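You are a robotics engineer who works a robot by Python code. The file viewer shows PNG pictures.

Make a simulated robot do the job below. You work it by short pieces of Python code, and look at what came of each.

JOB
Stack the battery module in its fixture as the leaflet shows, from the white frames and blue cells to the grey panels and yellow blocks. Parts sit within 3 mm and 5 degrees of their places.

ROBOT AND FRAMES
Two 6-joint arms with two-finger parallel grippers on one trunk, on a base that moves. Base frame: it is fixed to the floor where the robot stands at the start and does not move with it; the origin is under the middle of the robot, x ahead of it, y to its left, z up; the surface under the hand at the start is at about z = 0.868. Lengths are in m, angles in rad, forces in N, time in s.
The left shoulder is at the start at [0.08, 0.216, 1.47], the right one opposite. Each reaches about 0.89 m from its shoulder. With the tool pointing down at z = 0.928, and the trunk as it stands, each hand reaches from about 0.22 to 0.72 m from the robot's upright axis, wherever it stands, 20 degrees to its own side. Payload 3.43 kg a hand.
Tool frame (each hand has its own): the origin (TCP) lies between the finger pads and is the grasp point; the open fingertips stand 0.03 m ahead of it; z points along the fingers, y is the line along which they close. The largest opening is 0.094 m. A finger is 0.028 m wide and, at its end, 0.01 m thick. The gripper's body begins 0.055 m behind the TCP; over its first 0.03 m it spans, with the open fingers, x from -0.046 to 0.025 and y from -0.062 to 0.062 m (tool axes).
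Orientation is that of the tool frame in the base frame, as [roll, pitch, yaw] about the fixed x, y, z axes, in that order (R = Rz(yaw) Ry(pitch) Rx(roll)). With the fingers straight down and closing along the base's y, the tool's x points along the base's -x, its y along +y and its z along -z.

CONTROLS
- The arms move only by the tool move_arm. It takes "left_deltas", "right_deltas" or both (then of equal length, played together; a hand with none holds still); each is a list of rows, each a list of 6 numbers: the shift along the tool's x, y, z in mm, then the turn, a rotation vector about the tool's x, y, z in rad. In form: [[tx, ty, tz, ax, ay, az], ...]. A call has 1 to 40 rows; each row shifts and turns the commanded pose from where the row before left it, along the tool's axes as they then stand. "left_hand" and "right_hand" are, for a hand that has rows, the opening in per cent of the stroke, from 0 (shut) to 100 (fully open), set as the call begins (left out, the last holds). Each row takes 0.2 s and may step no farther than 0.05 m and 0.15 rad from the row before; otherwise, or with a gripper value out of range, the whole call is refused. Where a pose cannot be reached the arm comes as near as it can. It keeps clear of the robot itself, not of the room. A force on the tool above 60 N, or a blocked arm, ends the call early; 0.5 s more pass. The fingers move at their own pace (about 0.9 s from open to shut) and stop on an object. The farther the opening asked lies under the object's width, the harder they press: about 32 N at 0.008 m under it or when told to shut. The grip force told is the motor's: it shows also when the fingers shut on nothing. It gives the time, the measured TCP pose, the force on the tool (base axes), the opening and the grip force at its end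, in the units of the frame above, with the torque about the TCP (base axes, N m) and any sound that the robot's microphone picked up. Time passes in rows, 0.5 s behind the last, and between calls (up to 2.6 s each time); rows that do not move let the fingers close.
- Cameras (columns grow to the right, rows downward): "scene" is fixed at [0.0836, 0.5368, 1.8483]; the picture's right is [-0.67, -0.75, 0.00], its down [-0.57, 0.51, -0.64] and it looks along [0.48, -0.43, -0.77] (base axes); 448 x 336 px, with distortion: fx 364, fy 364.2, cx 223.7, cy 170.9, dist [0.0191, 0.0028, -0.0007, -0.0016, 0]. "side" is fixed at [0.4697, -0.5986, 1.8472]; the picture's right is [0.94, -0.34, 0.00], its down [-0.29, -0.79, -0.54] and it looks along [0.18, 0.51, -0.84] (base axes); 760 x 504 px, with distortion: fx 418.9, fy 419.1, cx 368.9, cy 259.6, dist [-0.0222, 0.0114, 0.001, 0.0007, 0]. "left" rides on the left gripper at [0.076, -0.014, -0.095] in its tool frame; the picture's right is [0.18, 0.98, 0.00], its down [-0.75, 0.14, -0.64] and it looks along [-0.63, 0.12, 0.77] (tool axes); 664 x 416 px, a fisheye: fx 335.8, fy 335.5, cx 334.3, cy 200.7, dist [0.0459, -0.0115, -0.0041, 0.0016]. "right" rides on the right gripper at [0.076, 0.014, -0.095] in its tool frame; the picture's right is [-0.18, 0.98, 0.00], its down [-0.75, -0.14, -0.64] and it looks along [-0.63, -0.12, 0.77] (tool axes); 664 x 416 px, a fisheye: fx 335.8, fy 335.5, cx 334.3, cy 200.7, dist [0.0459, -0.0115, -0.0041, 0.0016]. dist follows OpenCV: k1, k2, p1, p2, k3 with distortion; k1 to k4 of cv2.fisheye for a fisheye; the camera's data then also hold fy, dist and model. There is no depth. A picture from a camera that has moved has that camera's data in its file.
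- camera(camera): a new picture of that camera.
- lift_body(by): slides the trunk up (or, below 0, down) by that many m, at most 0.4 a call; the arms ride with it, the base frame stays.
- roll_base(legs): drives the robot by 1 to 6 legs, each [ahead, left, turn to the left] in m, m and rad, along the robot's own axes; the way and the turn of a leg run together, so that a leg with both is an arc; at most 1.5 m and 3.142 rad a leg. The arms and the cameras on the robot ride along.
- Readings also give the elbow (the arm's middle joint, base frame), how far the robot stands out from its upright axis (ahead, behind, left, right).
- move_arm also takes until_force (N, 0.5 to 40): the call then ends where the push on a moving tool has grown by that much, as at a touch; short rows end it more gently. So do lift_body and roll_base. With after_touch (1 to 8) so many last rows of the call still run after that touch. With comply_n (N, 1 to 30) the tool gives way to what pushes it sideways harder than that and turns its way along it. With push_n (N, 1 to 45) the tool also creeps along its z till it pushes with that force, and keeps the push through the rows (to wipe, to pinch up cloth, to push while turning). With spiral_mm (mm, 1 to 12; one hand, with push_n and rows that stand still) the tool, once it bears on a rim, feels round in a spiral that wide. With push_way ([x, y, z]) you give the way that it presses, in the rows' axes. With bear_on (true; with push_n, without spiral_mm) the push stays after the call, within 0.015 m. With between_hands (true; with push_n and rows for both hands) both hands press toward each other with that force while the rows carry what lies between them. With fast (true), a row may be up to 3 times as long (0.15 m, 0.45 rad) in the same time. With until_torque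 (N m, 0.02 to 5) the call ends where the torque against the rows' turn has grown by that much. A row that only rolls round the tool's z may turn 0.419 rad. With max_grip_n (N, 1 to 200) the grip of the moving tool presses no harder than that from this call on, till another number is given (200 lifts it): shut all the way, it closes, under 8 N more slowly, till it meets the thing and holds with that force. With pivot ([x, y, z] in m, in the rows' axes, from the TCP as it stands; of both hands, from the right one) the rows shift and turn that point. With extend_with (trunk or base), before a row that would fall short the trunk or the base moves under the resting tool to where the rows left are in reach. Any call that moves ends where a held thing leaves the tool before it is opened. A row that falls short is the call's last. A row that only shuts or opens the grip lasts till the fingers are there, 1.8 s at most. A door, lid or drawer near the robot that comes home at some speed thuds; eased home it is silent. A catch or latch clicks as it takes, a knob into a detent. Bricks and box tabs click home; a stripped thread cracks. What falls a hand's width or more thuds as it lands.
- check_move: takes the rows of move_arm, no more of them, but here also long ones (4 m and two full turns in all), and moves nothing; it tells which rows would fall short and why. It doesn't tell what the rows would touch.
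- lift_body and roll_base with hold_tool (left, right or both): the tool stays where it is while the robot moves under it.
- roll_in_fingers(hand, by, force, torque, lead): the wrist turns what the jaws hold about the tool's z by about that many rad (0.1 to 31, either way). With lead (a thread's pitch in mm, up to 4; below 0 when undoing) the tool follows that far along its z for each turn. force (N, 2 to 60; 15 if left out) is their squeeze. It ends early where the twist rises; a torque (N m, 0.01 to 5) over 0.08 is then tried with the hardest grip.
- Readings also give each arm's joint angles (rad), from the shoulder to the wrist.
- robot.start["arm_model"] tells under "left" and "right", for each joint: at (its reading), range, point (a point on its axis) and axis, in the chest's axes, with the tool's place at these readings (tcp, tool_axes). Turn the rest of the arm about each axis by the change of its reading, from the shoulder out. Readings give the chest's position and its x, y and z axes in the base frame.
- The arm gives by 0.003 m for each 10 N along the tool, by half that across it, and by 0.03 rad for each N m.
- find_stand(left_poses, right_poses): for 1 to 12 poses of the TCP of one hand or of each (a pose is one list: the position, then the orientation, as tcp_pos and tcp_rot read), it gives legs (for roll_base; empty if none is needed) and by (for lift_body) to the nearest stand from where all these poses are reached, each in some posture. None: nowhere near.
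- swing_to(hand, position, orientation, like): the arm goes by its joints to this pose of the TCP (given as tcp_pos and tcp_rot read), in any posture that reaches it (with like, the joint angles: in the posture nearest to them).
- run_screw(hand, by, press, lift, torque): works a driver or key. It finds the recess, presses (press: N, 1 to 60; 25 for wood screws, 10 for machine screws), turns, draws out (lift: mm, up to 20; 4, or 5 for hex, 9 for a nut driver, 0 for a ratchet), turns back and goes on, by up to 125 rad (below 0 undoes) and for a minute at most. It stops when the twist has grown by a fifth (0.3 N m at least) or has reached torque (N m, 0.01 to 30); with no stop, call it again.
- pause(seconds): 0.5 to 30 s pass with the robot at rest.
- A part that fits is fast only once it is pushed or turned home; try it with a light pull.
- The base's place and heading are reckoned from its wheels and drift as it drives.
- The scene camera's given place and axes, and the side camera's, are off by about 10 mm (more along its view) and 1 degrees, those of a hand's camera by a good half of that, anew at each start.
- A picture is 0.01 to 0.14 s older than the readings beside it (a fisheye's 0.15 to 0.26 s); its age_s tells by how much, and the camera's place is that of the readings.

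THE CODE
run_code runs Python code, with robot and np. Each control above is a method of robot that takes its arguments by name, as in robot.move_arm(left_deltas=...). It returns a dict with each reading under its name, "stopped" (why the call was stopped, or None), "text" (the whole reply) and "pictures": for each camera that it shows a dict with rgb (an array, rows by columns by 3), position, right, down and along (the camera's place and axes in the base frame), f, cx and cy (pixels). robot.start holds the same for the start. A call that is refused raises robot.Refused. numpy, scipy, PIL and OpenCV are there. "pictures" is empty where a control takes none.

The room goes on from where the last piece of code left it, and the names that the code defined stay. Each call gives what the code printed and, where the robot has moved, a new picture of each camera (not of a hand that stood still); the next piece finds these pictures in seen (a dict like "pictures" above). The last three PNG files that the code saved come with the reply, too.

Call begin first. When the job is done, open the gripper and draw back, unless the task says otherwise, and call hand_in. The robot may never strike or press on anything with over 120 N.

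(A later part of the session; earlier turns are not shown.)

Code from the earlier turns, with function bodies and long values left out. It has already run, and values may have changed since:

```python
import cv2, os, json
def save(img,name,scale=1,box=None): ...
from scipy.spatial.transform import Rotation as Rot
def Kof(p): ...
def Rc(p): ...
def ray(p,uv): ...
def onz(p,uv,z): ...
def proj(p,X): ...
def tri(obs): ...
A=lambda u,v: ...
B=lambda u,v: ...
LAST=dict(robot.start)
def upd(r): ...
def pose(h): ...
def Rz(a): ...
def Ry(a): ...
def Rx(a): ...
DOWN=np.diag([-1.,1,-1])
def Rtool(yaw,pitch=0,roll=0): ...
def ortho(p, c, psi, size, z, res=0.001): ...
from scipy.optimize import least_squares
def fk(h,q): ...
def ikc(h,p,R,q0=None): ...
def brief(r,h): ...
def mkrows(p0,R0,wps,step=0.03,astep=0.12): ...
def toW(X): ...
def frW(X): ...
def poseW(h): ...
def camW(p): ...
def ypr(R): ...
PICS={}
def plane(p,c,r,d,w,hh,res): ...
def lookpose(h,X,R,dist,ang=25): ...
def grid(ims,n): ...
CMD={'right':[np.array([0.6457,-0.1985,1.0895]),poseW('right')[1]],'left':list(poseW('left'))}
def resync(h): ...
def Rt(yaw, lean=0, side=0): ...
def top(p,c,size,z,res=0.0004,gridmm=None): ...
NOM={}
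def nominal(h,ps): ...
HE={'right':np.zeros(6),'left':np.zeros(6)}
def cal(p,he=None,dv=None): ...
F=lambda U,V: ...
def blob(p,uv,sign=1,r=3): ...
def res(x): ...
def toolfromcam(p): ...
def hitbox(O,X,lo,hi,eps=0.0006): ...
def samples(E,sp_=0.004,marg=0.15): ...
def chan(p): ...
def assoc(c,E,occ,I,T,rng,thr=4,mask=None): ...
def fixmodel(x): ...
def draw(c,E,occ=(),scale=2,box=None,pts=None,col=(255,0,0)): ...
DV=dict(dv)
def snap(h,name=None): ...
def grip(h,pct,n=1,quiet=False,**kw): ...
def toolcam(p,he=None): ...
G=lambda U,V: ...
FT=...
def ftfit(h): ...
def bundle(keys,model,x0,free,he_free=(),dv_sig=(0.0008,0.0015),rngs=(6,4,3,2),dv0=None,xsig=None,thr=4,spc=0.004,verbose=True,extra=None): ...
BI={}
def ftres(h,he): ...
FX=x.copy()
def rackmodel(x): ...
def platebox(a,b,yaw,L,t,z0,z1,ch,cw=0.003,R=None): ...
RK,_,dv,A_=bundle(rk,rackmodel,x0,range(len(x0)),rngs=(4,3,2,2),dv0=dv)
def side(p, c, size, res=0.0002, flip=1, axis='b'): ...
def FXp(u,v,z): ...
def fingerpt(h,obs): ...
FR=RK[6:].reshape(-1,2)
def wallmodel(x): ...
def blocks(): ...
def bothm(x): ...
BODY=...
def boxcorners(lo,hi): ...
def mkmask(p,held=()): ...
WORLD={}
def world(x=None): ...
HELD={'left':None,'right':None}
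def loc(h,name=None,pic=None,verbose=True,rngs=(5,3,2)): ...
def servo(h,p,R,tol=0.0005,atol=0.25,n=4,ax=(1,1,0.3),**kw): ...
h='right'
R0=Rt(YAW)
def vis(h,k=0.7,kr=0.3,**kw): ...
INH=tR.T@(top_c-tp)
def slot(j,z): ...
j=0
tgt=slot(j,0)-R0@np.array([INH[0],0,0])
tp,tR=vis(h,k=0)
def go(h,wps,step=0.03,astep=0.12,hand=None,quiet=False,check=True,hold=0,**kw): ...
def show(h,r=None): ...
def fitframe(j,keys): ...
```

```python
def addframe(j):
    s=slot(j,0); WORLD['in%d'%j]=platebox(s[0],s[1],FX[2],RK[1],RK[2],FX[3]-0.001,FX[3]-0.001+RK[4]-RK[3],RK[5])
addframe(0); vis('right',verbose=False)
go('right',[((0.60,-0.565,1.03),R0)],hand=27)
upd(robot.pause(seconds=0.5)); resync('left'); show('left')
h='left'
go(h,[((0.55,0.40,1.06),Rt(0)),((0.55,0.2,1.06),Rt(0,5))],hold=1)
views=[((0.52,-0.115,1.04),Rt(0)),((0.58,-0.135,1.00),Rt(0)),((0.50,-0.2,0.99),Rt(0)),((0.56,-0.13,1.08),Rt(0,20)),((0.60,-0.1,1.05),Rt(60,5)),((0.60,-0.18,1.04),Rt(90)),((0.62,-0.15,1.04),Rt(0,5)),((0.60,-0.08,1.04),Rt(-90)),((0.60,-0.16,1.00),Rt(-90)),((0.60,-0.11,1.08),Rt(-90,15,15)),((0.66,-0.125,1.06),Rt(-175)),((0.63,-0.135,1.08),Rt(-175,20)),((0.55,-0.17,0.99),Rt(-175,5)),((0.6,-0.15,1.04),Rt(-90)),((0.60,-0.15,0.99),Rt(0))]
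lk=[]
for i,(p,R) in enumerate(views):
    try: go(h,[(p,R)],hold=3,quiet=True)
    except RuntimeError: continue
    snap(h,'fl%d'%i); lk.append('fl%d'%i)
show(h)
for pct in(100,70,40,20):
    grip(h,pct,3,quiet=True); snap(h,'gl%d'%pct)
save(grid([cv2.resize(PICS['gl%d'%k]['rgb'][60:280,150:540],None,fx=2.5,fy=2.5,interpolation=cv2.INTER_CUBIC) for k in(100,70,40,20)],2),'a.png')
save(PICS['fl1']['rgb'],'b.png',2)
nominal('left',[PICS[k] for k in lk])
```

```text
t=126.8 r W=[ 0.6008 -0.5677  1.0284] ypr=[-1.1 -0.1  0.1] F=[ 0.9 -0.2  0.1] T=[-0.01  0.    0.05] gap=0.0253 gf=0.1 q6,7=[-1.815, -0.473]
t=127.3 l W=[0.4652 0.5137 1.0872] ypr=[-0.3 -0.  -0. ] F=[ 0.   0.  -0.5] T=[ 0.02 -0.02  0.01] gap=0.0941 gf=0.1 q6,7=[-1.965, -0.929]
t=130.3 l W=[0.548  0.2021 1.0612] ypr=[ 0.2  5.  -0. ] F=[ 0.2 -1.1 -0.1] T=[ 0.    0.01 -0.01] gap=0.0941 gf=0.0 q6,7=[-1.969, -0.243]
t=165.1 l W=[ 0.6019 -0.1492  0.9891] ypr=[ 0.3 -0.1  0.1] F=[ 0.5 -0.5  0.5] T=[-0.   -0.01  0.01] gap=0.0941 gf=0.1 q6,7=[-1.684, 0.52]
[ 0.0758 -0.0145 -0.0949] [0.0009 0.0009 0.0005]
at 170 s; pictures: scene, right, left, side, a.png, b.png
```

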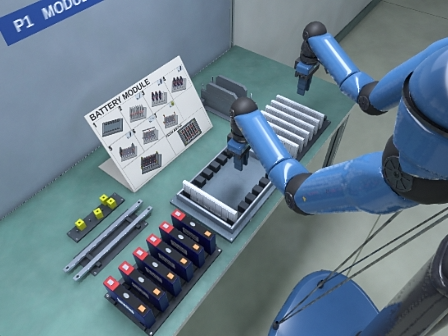

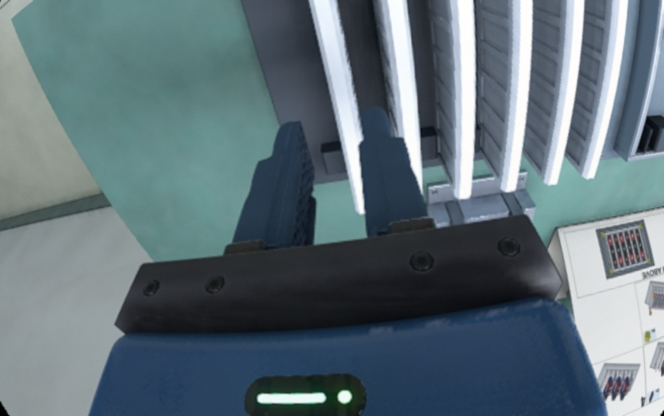

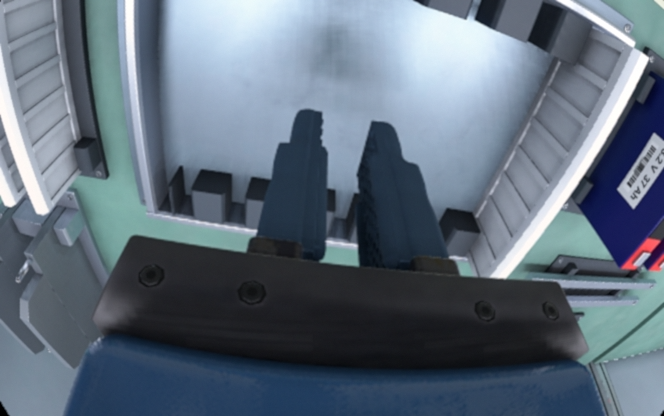

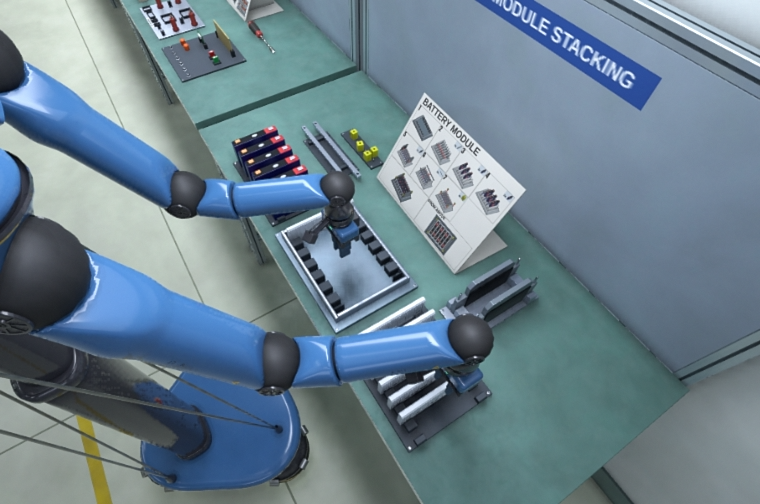

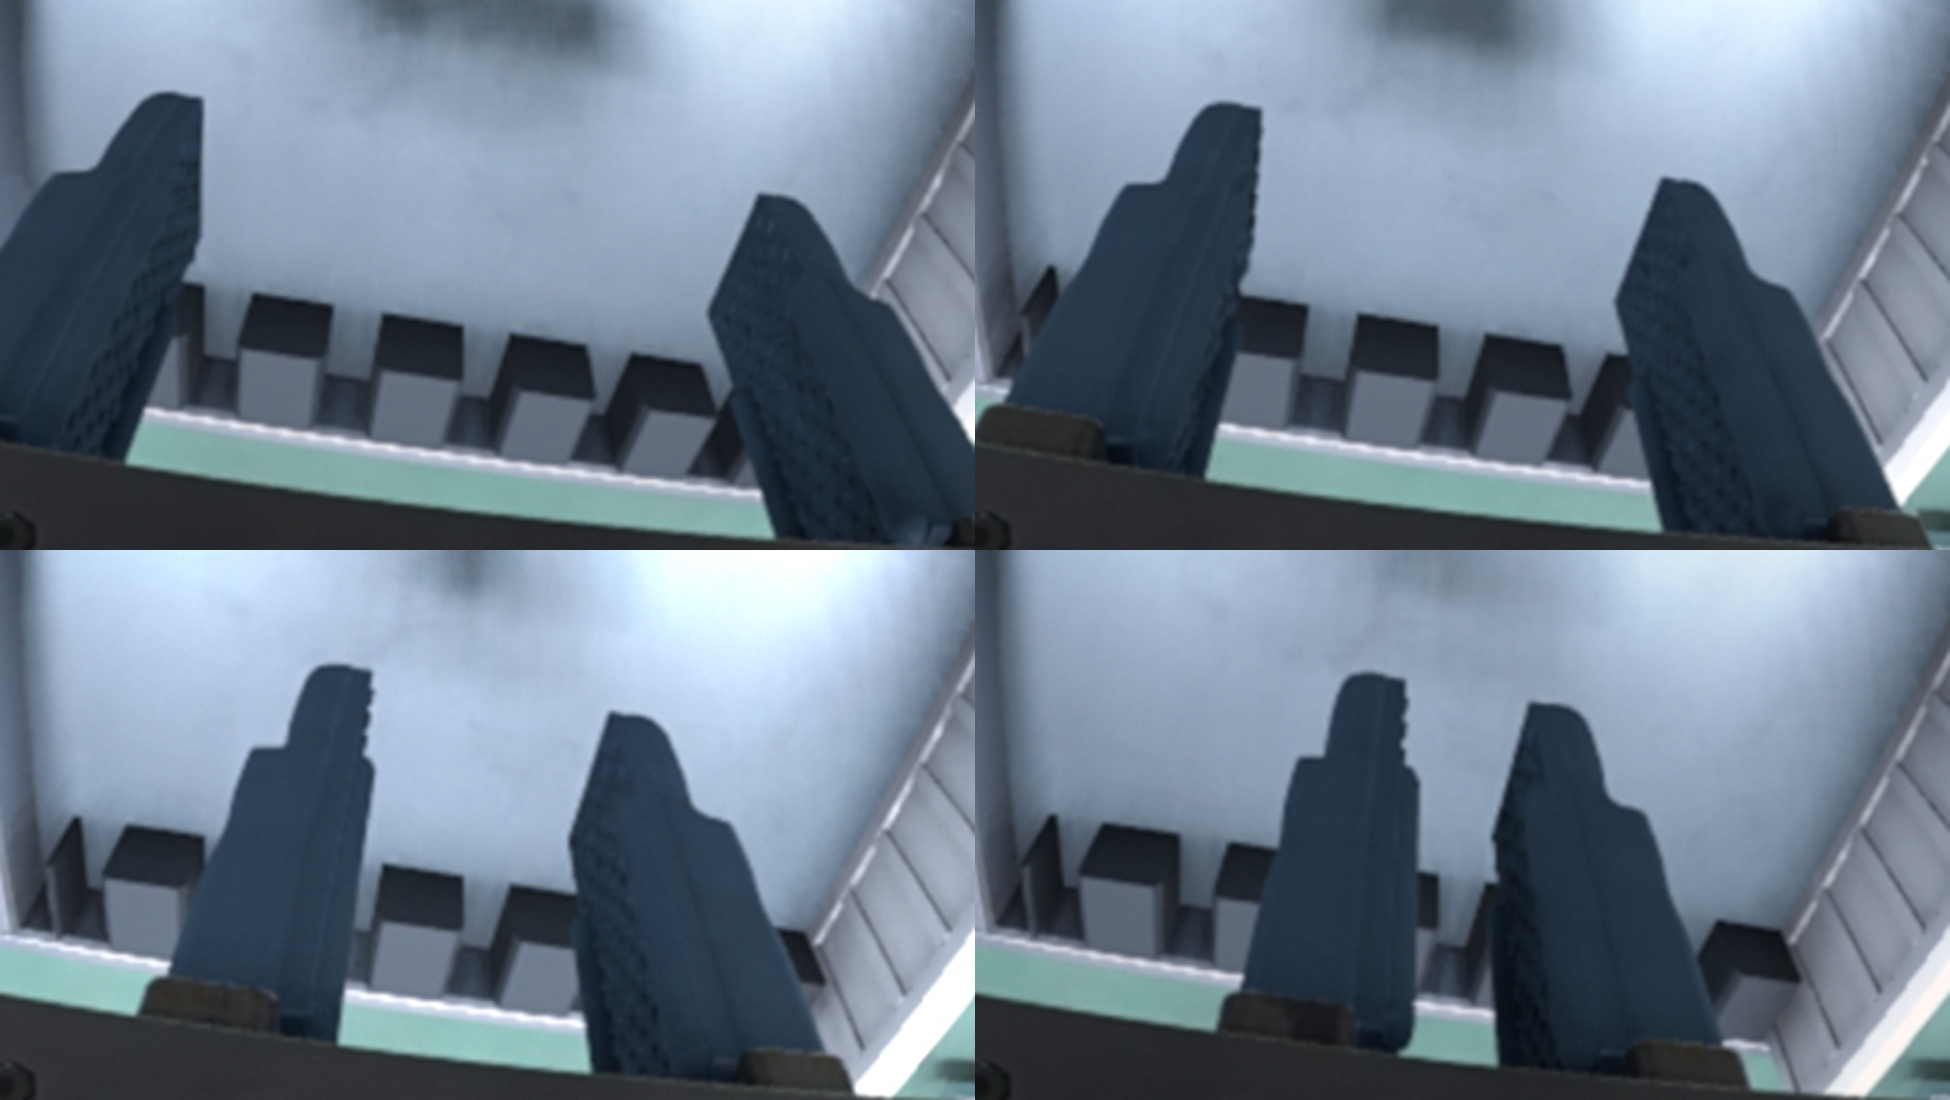

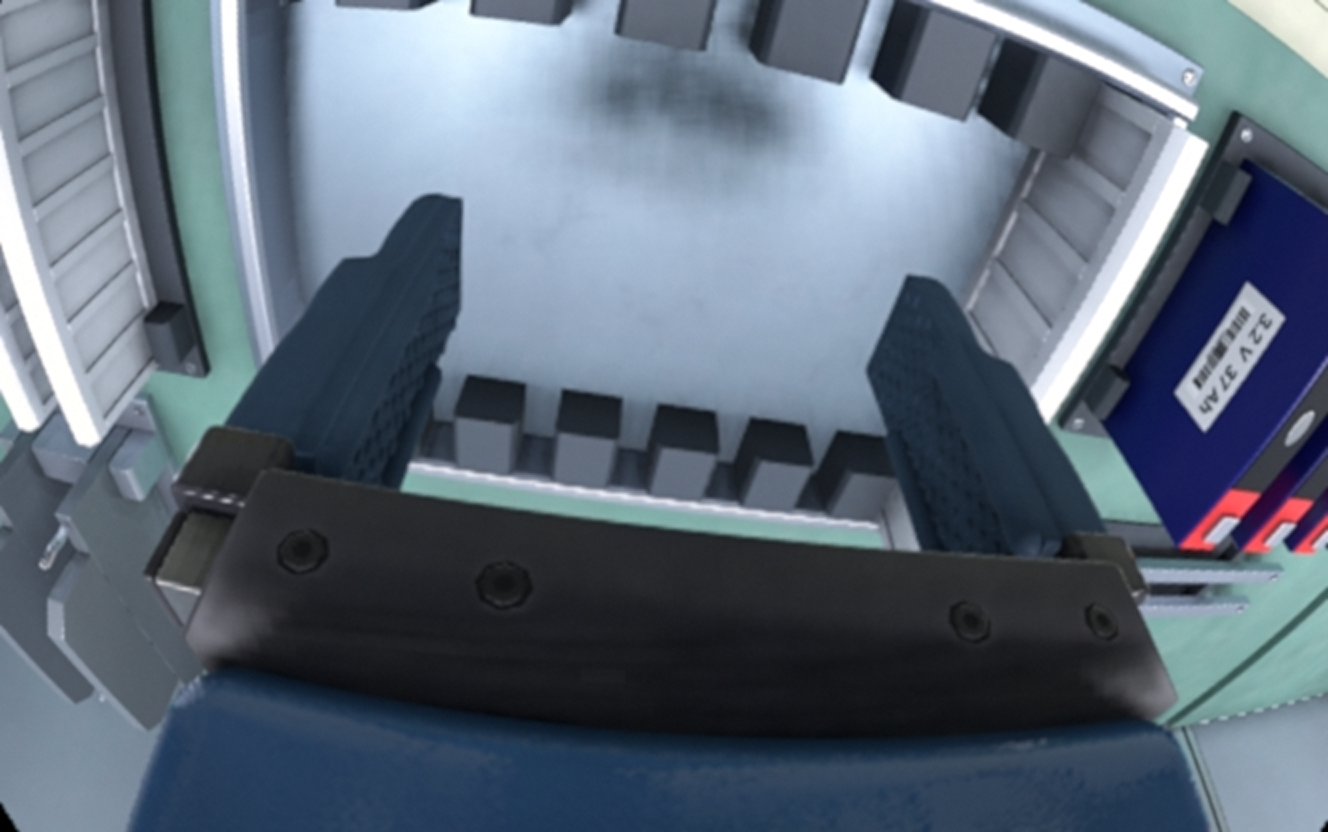

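```python
NOM['left']=(np.array([0.076,-0.0142,-0.0952]),NOM['left'][1])
FT['left']=[('gl100',-1,1,G(203,99)),('gl100',-1,-1,G(200,238)),('gl100',1,1,G(759,193)),('gl100',1,-1,G(709,313)),('gl70',-1,1,G(1261,109)),('gl70',1,1,G(1663,177)),('gl70',1,-1,G(1616,302)),('gl40',-1,1,G(372,671)),('gl40',1,1,G(610,712)),('gl40',1,-1,G(569,841)),('gl20',-1,1,G(1406,680)),('gl20',1,1,G(1530,702)),('gl20',1,-1,G(1493,833))]
BODY['left']=np.array([(134,234),(200,243),(457,274),(532,272),(566,276),(590,350),(612,416),(60,416),(90,320),(72,286),(86,243),(105,212)])
lk2=lk+['gl100']
for k in lk+['gl100','gl70','gl40','gl20']:
    p=PICS[k]; p['tool']=toolfromcam(p)
ftfit('left')
r=least_squares(lambda he:np.r_[ftres('left',he),he/np.r_[[.005]*3,[.008]*3]],np.zeros(6)); print(r.x); HE['left']=r.x
for k in lk2: mkmask(PICS[k])
def fixall(x):
    E,occ=world(); R=Rz(x[3]); c=np.array([FX[0],FX[1],0]); d=x[:3]
    return (E-c)@R.T+c+d,[((o-c)@R.T+c+d,R@Ro,lo,hi) for o,Ro,lo,hi in occ]
x,he,dv,A_=bundle(lk2,fixall,np.zeros(4),range(4),['left'],rngs=(8,6,4,3,2,2),extra=lambda x,hh:ftres('left',hh['left']))
HE['left']=he['left']; ftfit('left'); LOFF=x.copy(); DV.update(dv)
print(np.std([dv[k][:3] for k in lk2],0),np.mean([PICS[k]['tool'][0]+dv[k][:3]-PICS[k]['read'][0] for k in lk2],0))
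E,occ=fixall(x)
save(grid([draw(cal(PICS[k],None,dv[k]),E,occ,2,(100,0,580,270)) for k in ['fl0','fl5','fl11','fl12']],2),'a.png')
go(h,[((0.56,-0.1,1.04),Rt(0))],hand=100,quiet=True)
for i,(p,R) in enumerate([((0.50,0.03,1.04),Rt(0)),((0.49,0.18,1.04),Rt(0)),((0.49,0.32,1.04),Rt(0)),((0.49,0.45,1.05),Rt(0)),((0.60,0.38,1.06),Rt(0)),((0.60,0.2,1.05),Rt(0)),((0.60,0.07,1.05),Rt(0))]):
    go(h,[(p,R)],hold=3,quiet=True); mkmask(snap(h,'ck%d'%i))
save(grid([PICS['ck%d'%i]['rgb'][:300] for i in range(6)],2),'b.png',1.4)
save(grid([top(cal(PICS[k]),(0.59,0.24),(0.22,0.38),0.966,0.0005,20) for k in ['ck1','ck2','ck4','ck5']],2),'c.png')
```

```text
x0,hw,y0,dy,z,yaw,roll [ 0.0048  0.0135  0.0019  0.0009  0.0297 -0.002   0.0048] 0.22150385387823504 [0.0001 0.     0.     0.0001 0.0002 0.0015 0.0028]
[-0.0044 -0.0019 -0.0002 -0.0017 -0.0008  0.0027]
n [700, 522, 509, 543, 386, 458, 422, 480, 369, 432, 875, 914, 474, 413, 449, 448] rms 0.32
x [ 0.0016 -0.      0.0004 -0.002 ]
sd(mm) [0.22 0.21 0.39 2.01 0.19 0.2  0.34 0.47 0.52 1.99]
left [-0.0036 -0.0023  0.0004 -0.0047 -0.0078  0.0007]
x0,hw,y0,dy,z,yaw,roll [ 0.0002  0.0136  0.0001  0.0008  0.0296 -0.0019 -0.0008] 0.23789268549338607 [0.0002 0.     0.     0.0001 0.0003 0.0016 0.003 ]
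[0.0007 0.0005 0.0006] [ 0.0003 -0.0003 -0.0002]
at 184 s; pictures: scene, left, side, a.png, b.png, c.png
```

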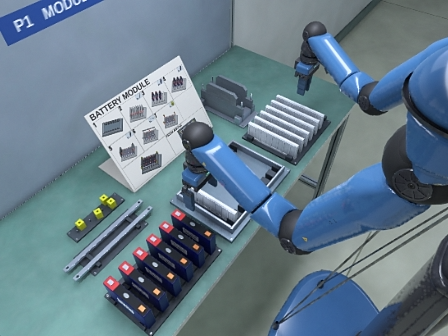

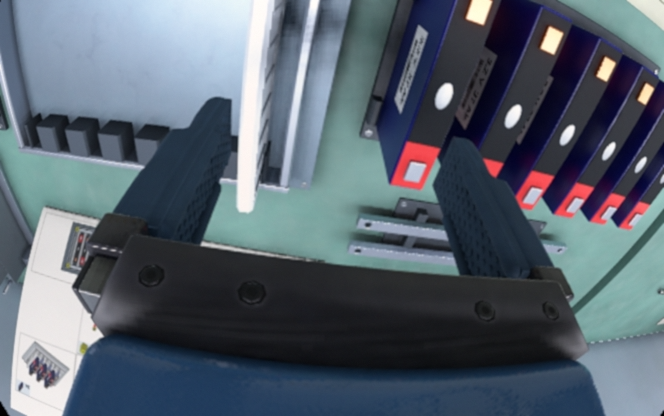

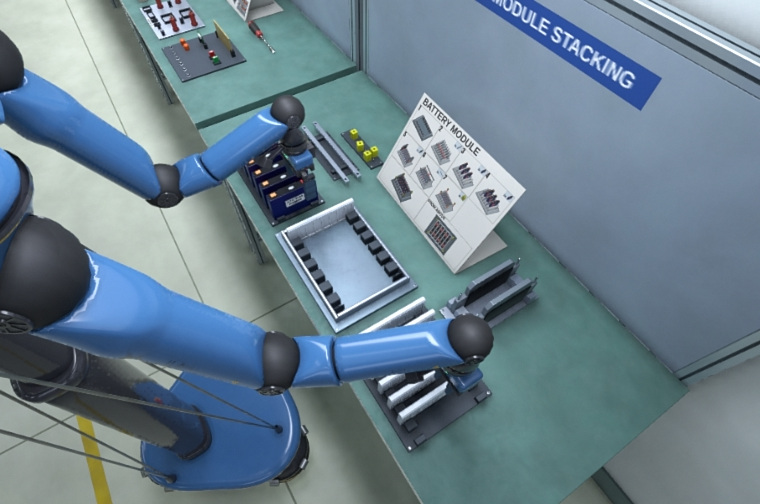

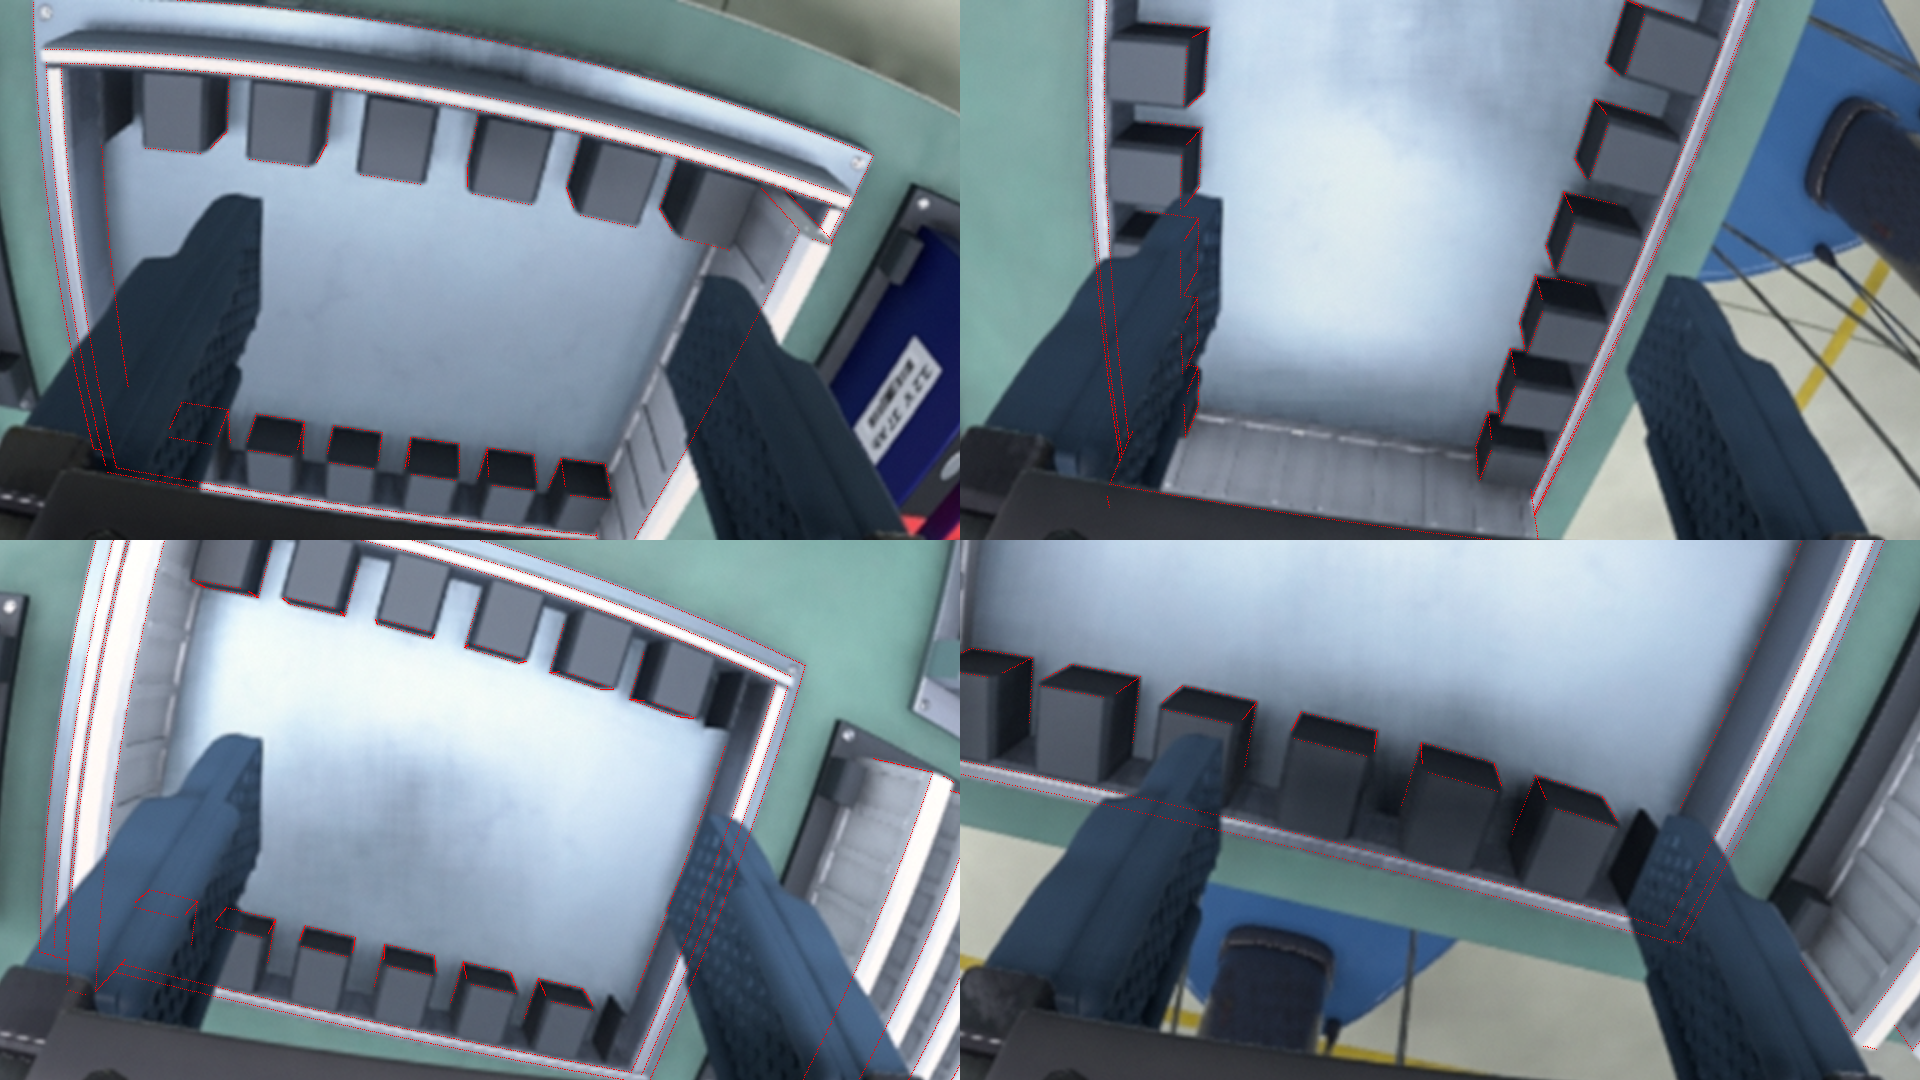

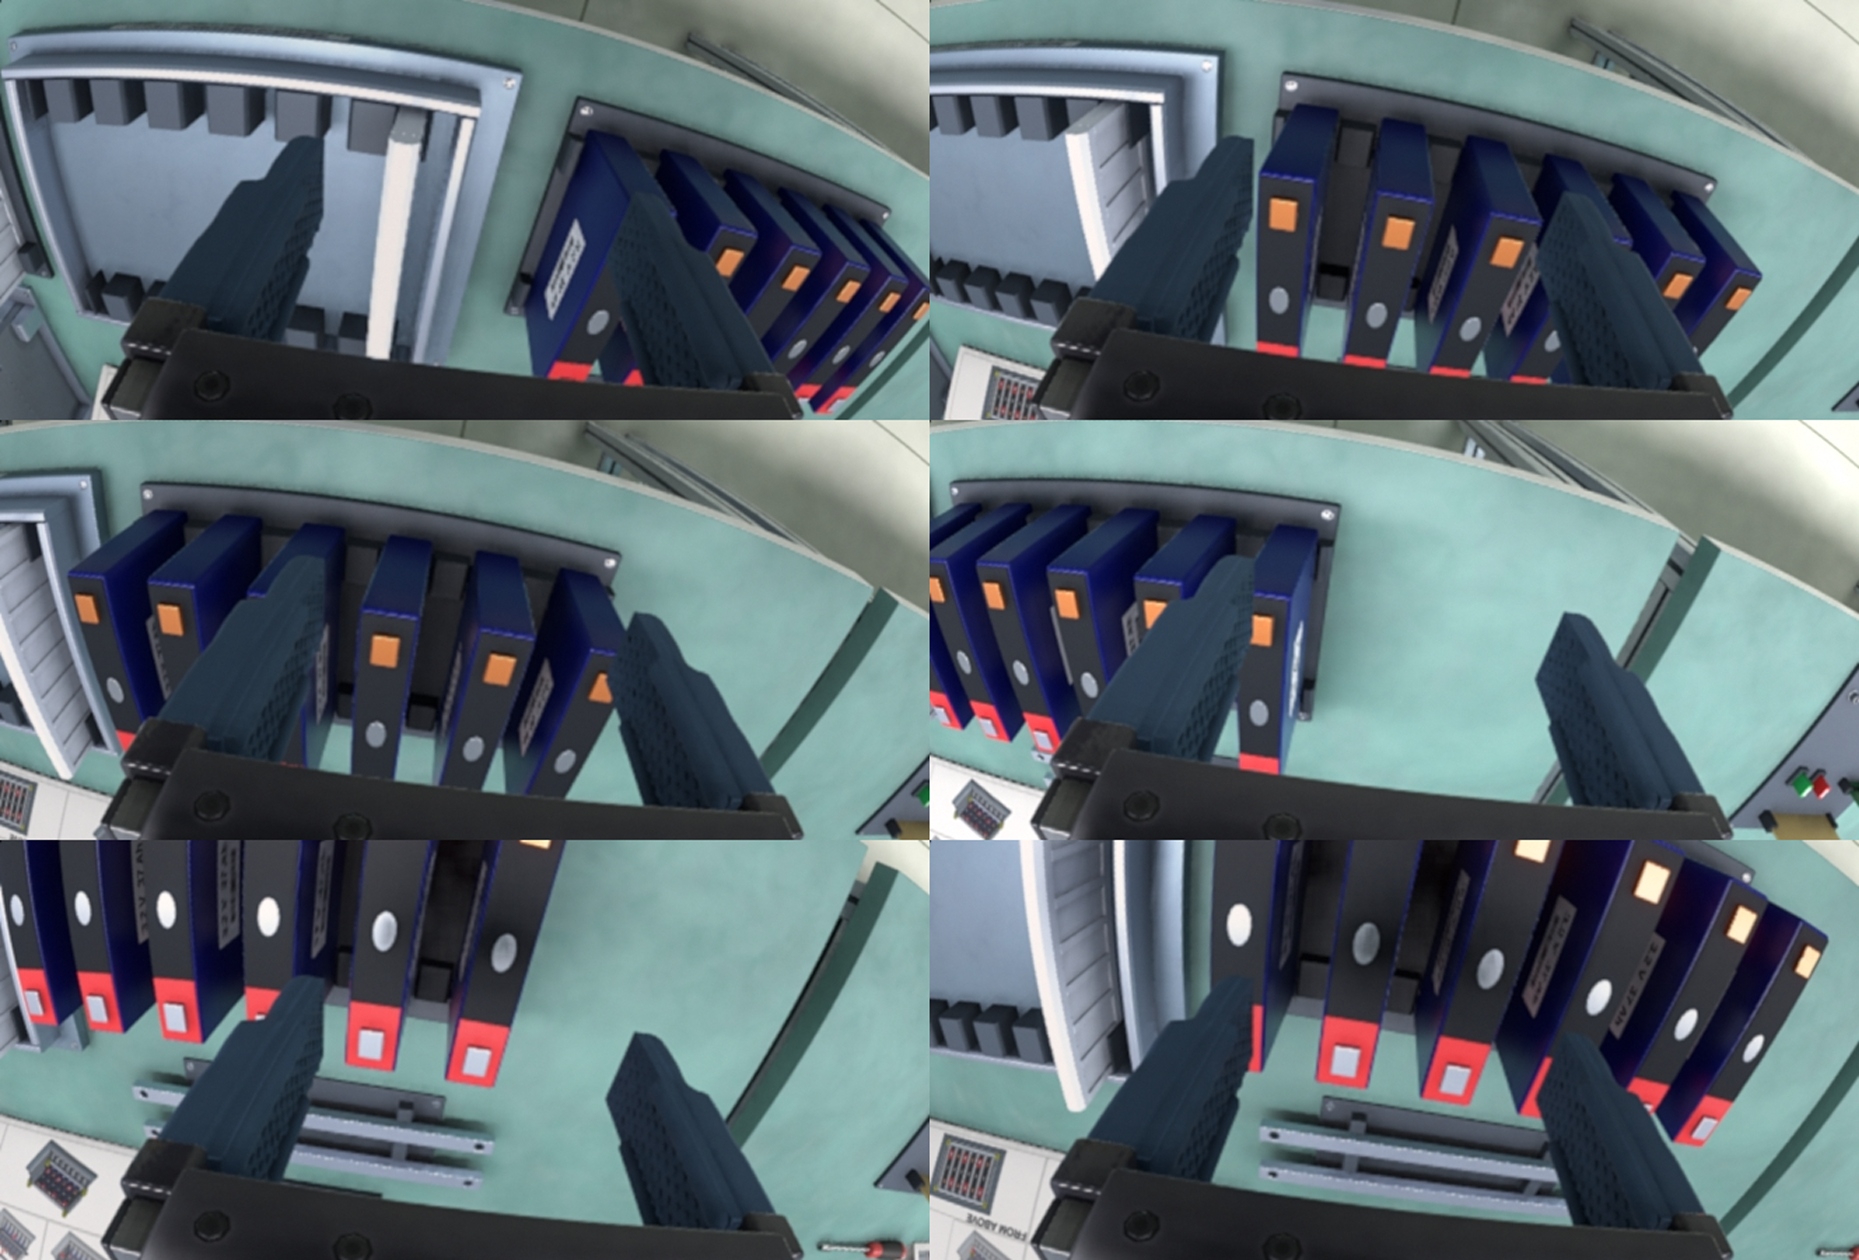

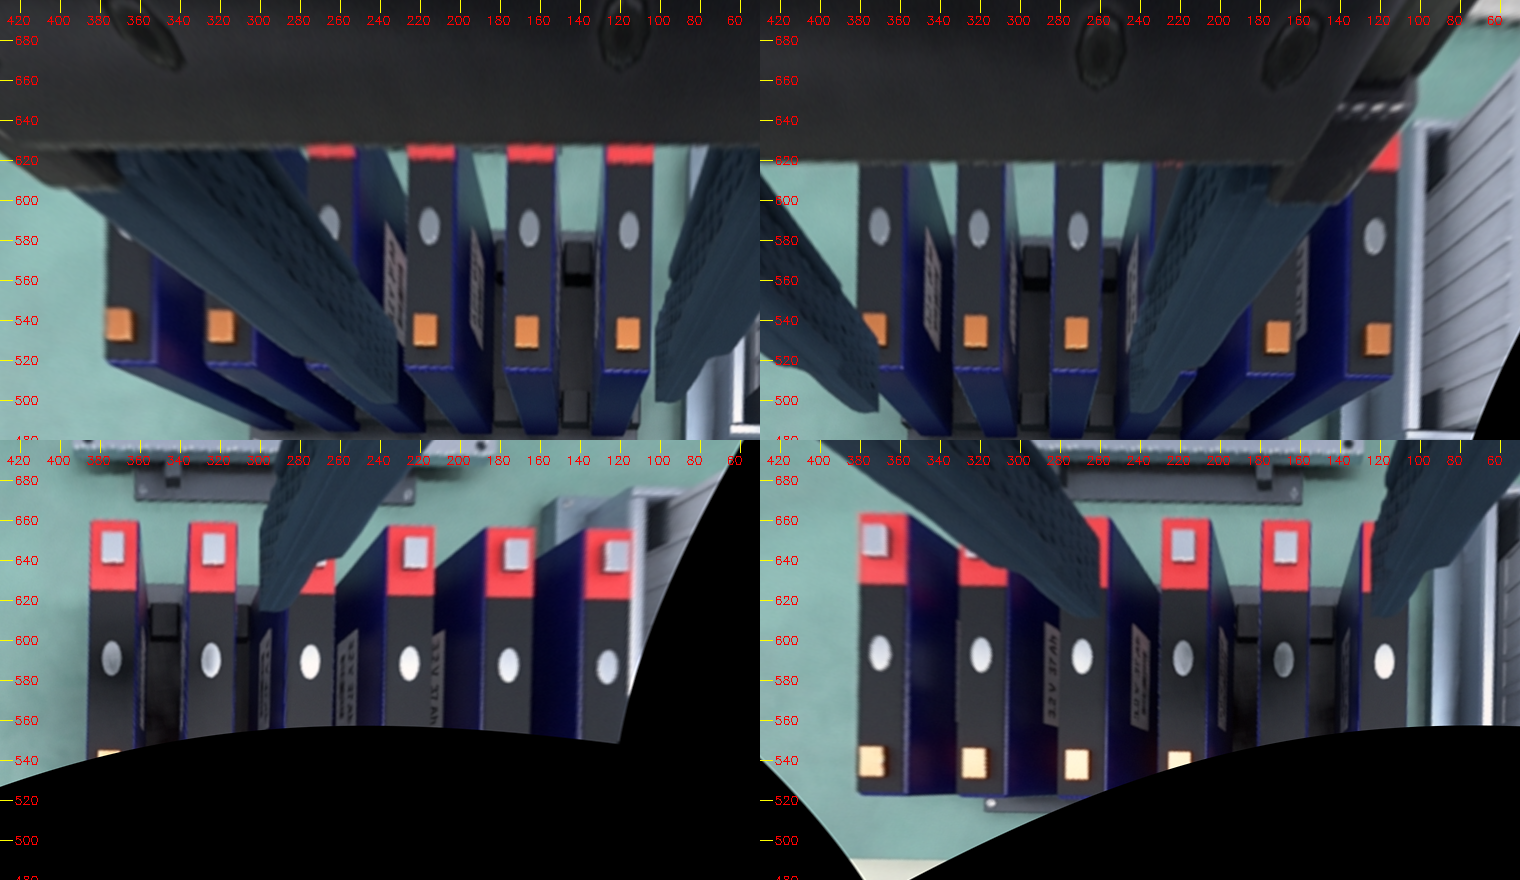

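```python
OFF={'right':(np.zeros(3),np.eye(3)),'left':(-LOFF[:3].copy(),np.eye(3))}
def snap(h,name=None):
    r=robot.camera(camera=h); p=camW(r['pictures'][h])
    if h in('left','right'):
        p['hand']=h; p['nom']=(p['position'].copy(),Rc(p).copy()); p['read']=poseW(h); p['gap']=LAST[h+'_finger_gap']; p['cmd']=tuple(CMD[h])
        tp,tR=toolfromcam(p); o,Ro=OFF[h]; p['tool']=(Ro@tp+o,Ro@tR); mkmask(p)
    if name: PICS[name]=p
    return p
for k in lk2+['ck%d'%i for i in range(7)]:
    tp,tR=toolfromcam(PICS[k]); PICS[k]['tool']=(tp+OFF['left'][0],tR)
go('left',[((0.54,0.42,1.06),Rt(0))],quiet=True)
def pickframe(i):
    global INH
    h='right'; a,b=FR[i]
    go(h,[((a,b,1.025),R0)],hand=27,quiet=True,hold=1); vis(h,verbose=False)
    go(h,[((a,b,0.982),R0)],hold=3,quiet=True)
    tp,tR=servo(h,(a,b,0.982),R0,tol=0.001,n=2)
    assert abs(tp[1]-b)<0.0025
    r=go(h,[((a,b,0.940),R0)],step=0.005,until_force=8,hold=2,quiet=True); assert not r['stopped']
    tp,tR=servo(h,(a,b,0.940),R0,tol=0.001,n=1)
    r=grip(h,0,4); assert 0.011<r['right_finger_gap']<0.015
    tp,tR=loc(h,verbose=False)
    INH=tR.T@(np.array([a,b,RK[4]])-tp); print('  in hand',INH,np.degrees(Rot.from_matrix(DOWN@tR.T@Rz(RK[0])).as_rotvec()).round(2),'sd',(BI['sd'][:3]*1000).round(2))
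    del WORLD['fr%d'%i]
    HELD[h]=[((-0.105,-0.0075,INH[2]),(0.105,0.0075,INH[2]+0.069))]
    p=CMD[h][0]
    r=go(h,[(p+[0,0,0.025],None)],step=0.005,until_force=12,quiet=True); assert not r['stopped']
    r=go(h,[((p[0],p[1],1.03),None)],step=0.02,hold=2)
def placeframe(j):
    h='right'
    tgt=slot(j,0)-R0@np.array([INH[0],0,0])+[-0.0003,0,0]; a,b=tgt[:2]; zs=FX[3]+0.069+INH[2]
    vis(h,verbose=False)
    go(h,[((a,b,1.03),R0)],step=0.025,hold=2,quiet=True)
    vis(h,verbose=False)
    go(h,[((a,b,zs+0.033),R0)],step=0.015,hold=3,quiet=True)
    tp,tR=servo(h,(a,b,zs+0.033),R0,tol=0.0007,n=5,pic='a.png')
    r=go(h,[((a,b,zs+0.018),R0)],step=0.002,until_force=10,hold=2); assert not r['stopped']
    r=go(h,[((a,b,zs+0.006),R0)],step=0.003,until_force=10,hold=2,quiet=True); assert not r['stopped']
    r=go(h,[((a,b,zs-0.007),R0)],step=0.001,until_force=6,hold=2); assert r['stopped']
    tp,tR=loc(h,verbose=False); print('  seat dz mm',round((tp[2]-zs)*1000,1),'xy',((tp-tgt)[:2]*1000).round(1))
    assert tp[2]-zs<0.003
    grip(h,27,3,quiet=True); HELD[h]=None
    r=go(h,[((a,b,0.985),R0)],step=0.008,until_force=8,quiet=True); assert not r['stopped']
    go(h,[((a,b,1.025),R0)],quiet=True,hold=2)
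    loc(h,'chk%d'%j,verbose=False); addframe(j)
pickframe(5); placeframe(1)
```

```text
servo 0 e=[-2.1 -1.4 -2.2] er=[-0.    0.03 -0.23] n=266 rms=0.24 sd=[0.41 0.06 0.17]
  servo 1 e=[ 0.1 -0.1 -0.9] er=[-0.02 -0.03 -0.26] n=279 rms=0.26 sd=[0.42 0.06 0.17]
  servo 0 e=[ 2.  -0.9  0.6] er=[-0.1   0.06 -0.21] n=188 rms=0.25 sd=[0.4  0.05 0.15]
  servo 1 e=[-0.2 -0.4  0.4] er=[-0.07  0.02 -0.23] n=189 rms=0.29 sd=[0.42 0.05 0.15]
t=193.9 r W=[ 0.6012 -0.5657  0.9406] ypr=[-0.9 -0.  -0. ] F=[ 0.5  0.5 -0.7] T=[ 0.    0.1  -0.01] gap=0.0134 gf=32.2 q6,7=[-1.539, -0.476]
  in hand [0.0007 0.0002 0.0031] [-0.12 -0.08 -0.15] sd [0.44 0.06 0.16]
t=196.7 r W=[ 0.5985 -0.5664  1.0302] ypr=[-0.9 -0.  -0. ] F=[ 0.2  0.2 -2.5] T=[-0.02 -0.02 -0.01] gap=0.0134 gf=32.4 q6,7=[-1.824, -0.478]
  servo 0 e=[-0.5  1.7 -0.5] er=[-0.01 -0.08  0.18] n=501 rms=0.40 sd=[0.17 0.1  0.16]
  servo 1 e=[ 0.1  0.6 -0.5] er=[ 0.   -0.08  0.19] n=546 rms=0.42 sd=[0.16 0.1  0.16]
t=206.2 r W=[ 0.6189 -0.0416  0.9631] ypr=[-0.9 -0.  -0. ] F=[-0.3  0.3 -2.1] T=[-0.01  0.02 -0.02] gap=0.0134 gf=31.8 q6,7=[-1.518, 0.565]
t=209.7 r W=[ 0.6186 -0.0418  0.9468] ypr=[-0.9 -0.  -0.1] F=[-0.1 -0.4  0.7] T=[-0.05  0.05 -0.05] gap=0.0134 gf=32.2 q6,7=[-1.45, 0.567] STOP: stopped in row 8 (right hand): touch
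  seat dz mm 1.2 xy [-0.   0.1]
at 214 s; pictures: scene, right, left, side, a.png
```

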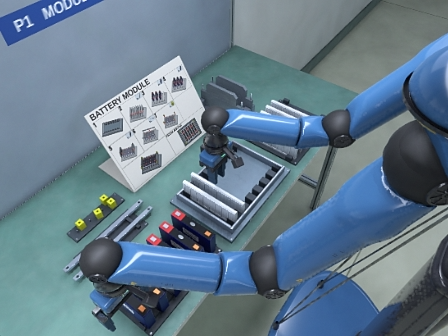

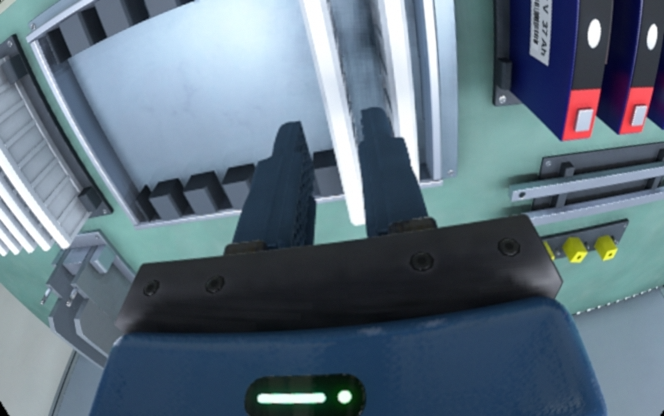

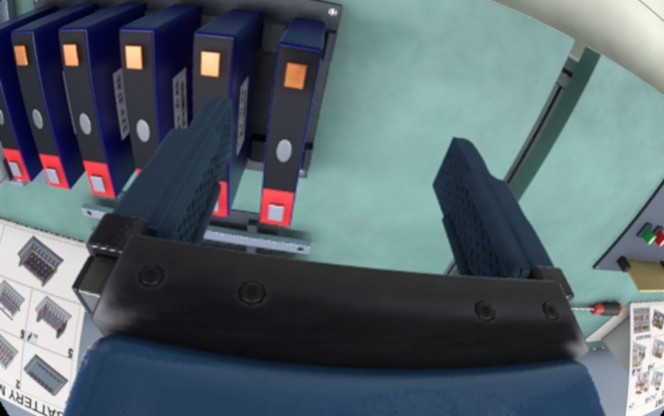

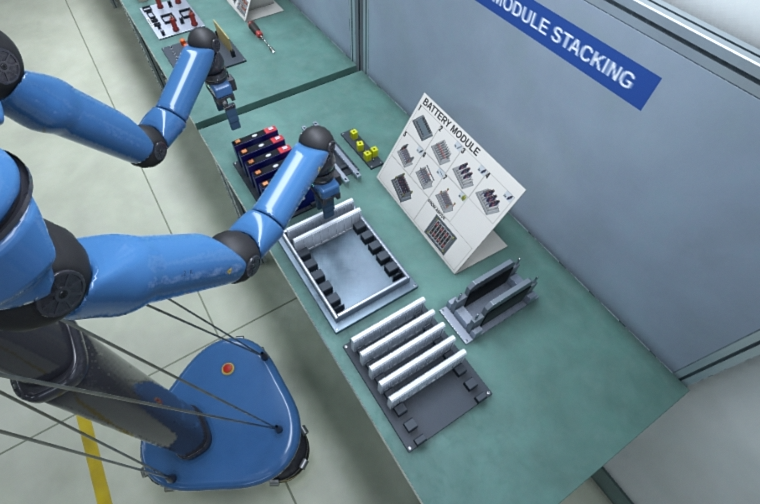

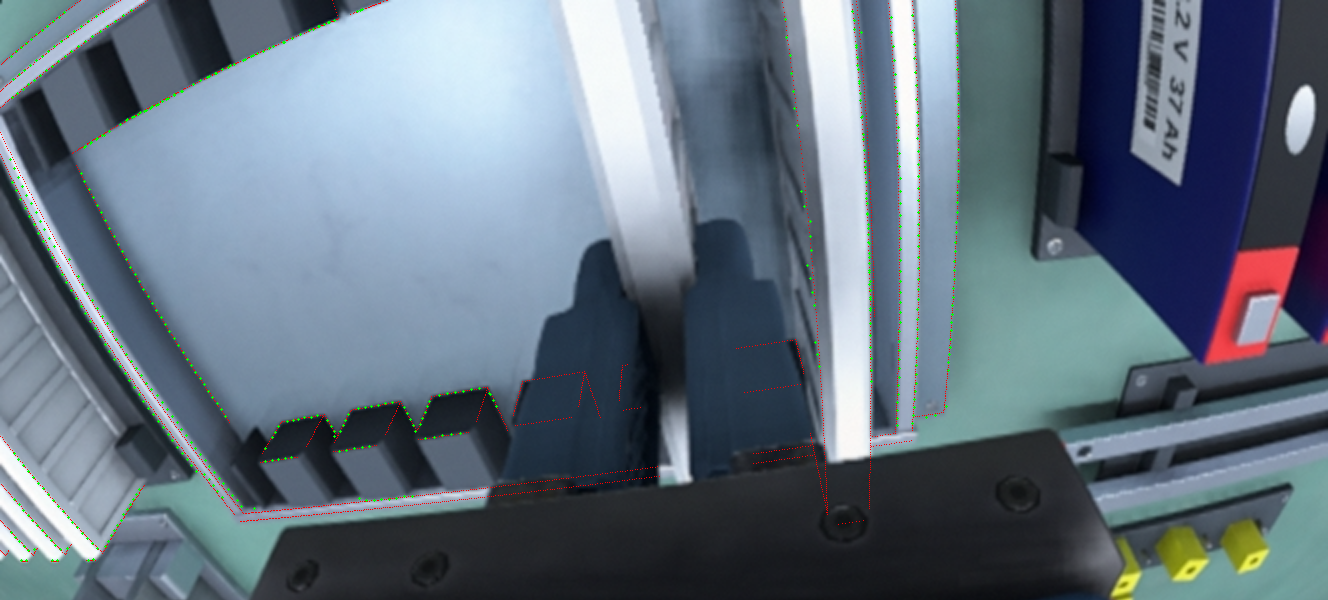

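```python
pickframe(4); placeframe(2)
pickframe(3); placeframe(3)
```

```text
servo 0 e=[-1.5  2.   2.3] er=[-0.08  0.06  0.09] n=319 rms=0.31 sd=[0.43 0.06 0.16]
  servo 1 e=[-0.1  0.2 -0.4] er=[-0.07  0.1   0.07] n=306 rms=0.29 sd=[0.44 0.06 0.16]
  servo 0 e=[-0.9 -0.7  0.7] er=[-0.09  0.08  0.09] n=180 rms=0.29 sd=[0.46 0.05 0.15]
t=223.5 r W=[ 0.6    -0.5253  0.9394] ypr=[-1.2  0.1  0. ] F=[0.4 0.8 0.2] T=[ 0.01 -0.05  0.01] gap=0.0135 gf=32.2 q6,7=[-1.573, -0.396]
  in hand [-0.0005  0.0004  0.0031] [-0.   -0.05  0.27] sd [0.5  0.06 0.17]
t=226.4 r W=[ 0.6008 -0.5245  1.0304] ypr=[-1.2 -0.1  0. ] F=[-0.   0.3 -1.9] T=[-0.02 -0.02  0.01] gap=0.0135 gf=31.8 q6,7=[-1.85, -0.396]
  servo 0 e=[-0.9 -1.5  0.4] er=[ 0.01  0.05 -0.18] n=499 rms=0.30 sd=[0.15 0.09 0.1 ]
  servo 1 e=[ 0.5 -0.1  0.7] er=[-0.02  0.08 -0.19] n=514 rms=0.33 sd=[0.15 0.09 0.1 ]
t=235.3 r W=[ 0.6185 -0.0826  0.9625] ypr=[-1.1 -0.1 -0.1] F=[-0.5 -0.6 -2. ] T=[0.01 0.05 0.02] gap=0.0135 gf=31.7 q6,7=[-1.574, 0.506]
t=239.2 r W=[ 0.6181 -0.0819  0.9462] ypr=[-0.9 -0.1 -0.2] F=[ 0.2 -2.2 -2.1] T=[-0.07 -0.    0.08] gap=0.0135 gf=31.9 q6,7=[-1.518, 0.506] STOP: stopped in row 10 (right hand): touch
  seat dz mm 0.7 xy [-0.1  0.4]
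  servo 0 e=[2.1 0.1 0.9] er=[ 0.01  0.05 -0.1 ] n=387 rms=0.31 sd=[0.39 0.06 0.17]
  servo 1 e=[ 1.1 -0.4 -0.8] er=[ 0.02  0.01 -0.09] n=389 rms=0.32 sd=[0.39 0.06 0.17]
  servo 2 e=[-1.4 -0.7 -0.3] er=[ 0.05 -0.04 -0.11] n=388 rms=0.33 sd=[0.4  0.06 0.17]
  servo 0 e=[-1.  -1.   0.2] er=[ 0.01 -0.05 -0.11] n=213 rms=0.37 sd=[0.46 0.05 0.15]
  servo 1 e=[-0.1 -0.1  0. ] er=[ 0.02 -0.05 -0.14] n=212 rms=0.36 sd=[0.46 0.05 0.15]
t=254.5 r W=[ 0.6019 -0.4832  0.941 ] ypr=[-1.  -0.   0.1] F=[-0.3  0.2  0.6] T=[-0.04 -0.05 -0.02] gap=0.0134 gf=31.8 q6,7=[-1.595, -0.321]
  in hand [0.0009 0.     0.0041] [ 0.02 -0.02 -0.01] sd [0.48 0.06 0.16]
t=257.1 r W=[ 0.6003 -0.4849  1.0292] ypr=[-1.  -0.   0.1] F=[ 0.4 -0.4 -1.9] T=[-0.   -0.01  0.02] gap=0.0134 gf=32.2 q6,7=[-1.868, -0.325]
  servo 0 e=[0.2 0.3 1. ] er=[ 0.02 -0.04  0.02] n=446 rms=0.30 sd=[0.19 0.08 0.09]
t=264.6 r W=[ 0.6178 -0.1238  0.9652] ypr=[-1. -0. -0.] F=[-1.8 -1.1 -1.1] T=[-0.06  0.06  0.  ] gap=0.0134 gf=32.1 q6,7=[-1.618, 0.431]
t=268.4 r W=[ 0.6177 -0.1247  0.9463] ypr=[-0.9  0.2 -0. ] F=[ 0.9 -2.3 -2.1] T=[-0.13 -0.02 -0.02] gap=0.0134 gf=31.4 q6,7=[-1.557, 0.433] STOP: stopped in row 9 (right hand): touch
  seat dz mm -0.5 xy [0.3 0.2]
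at 272 s; pictures: scene, right, side, a.png
```

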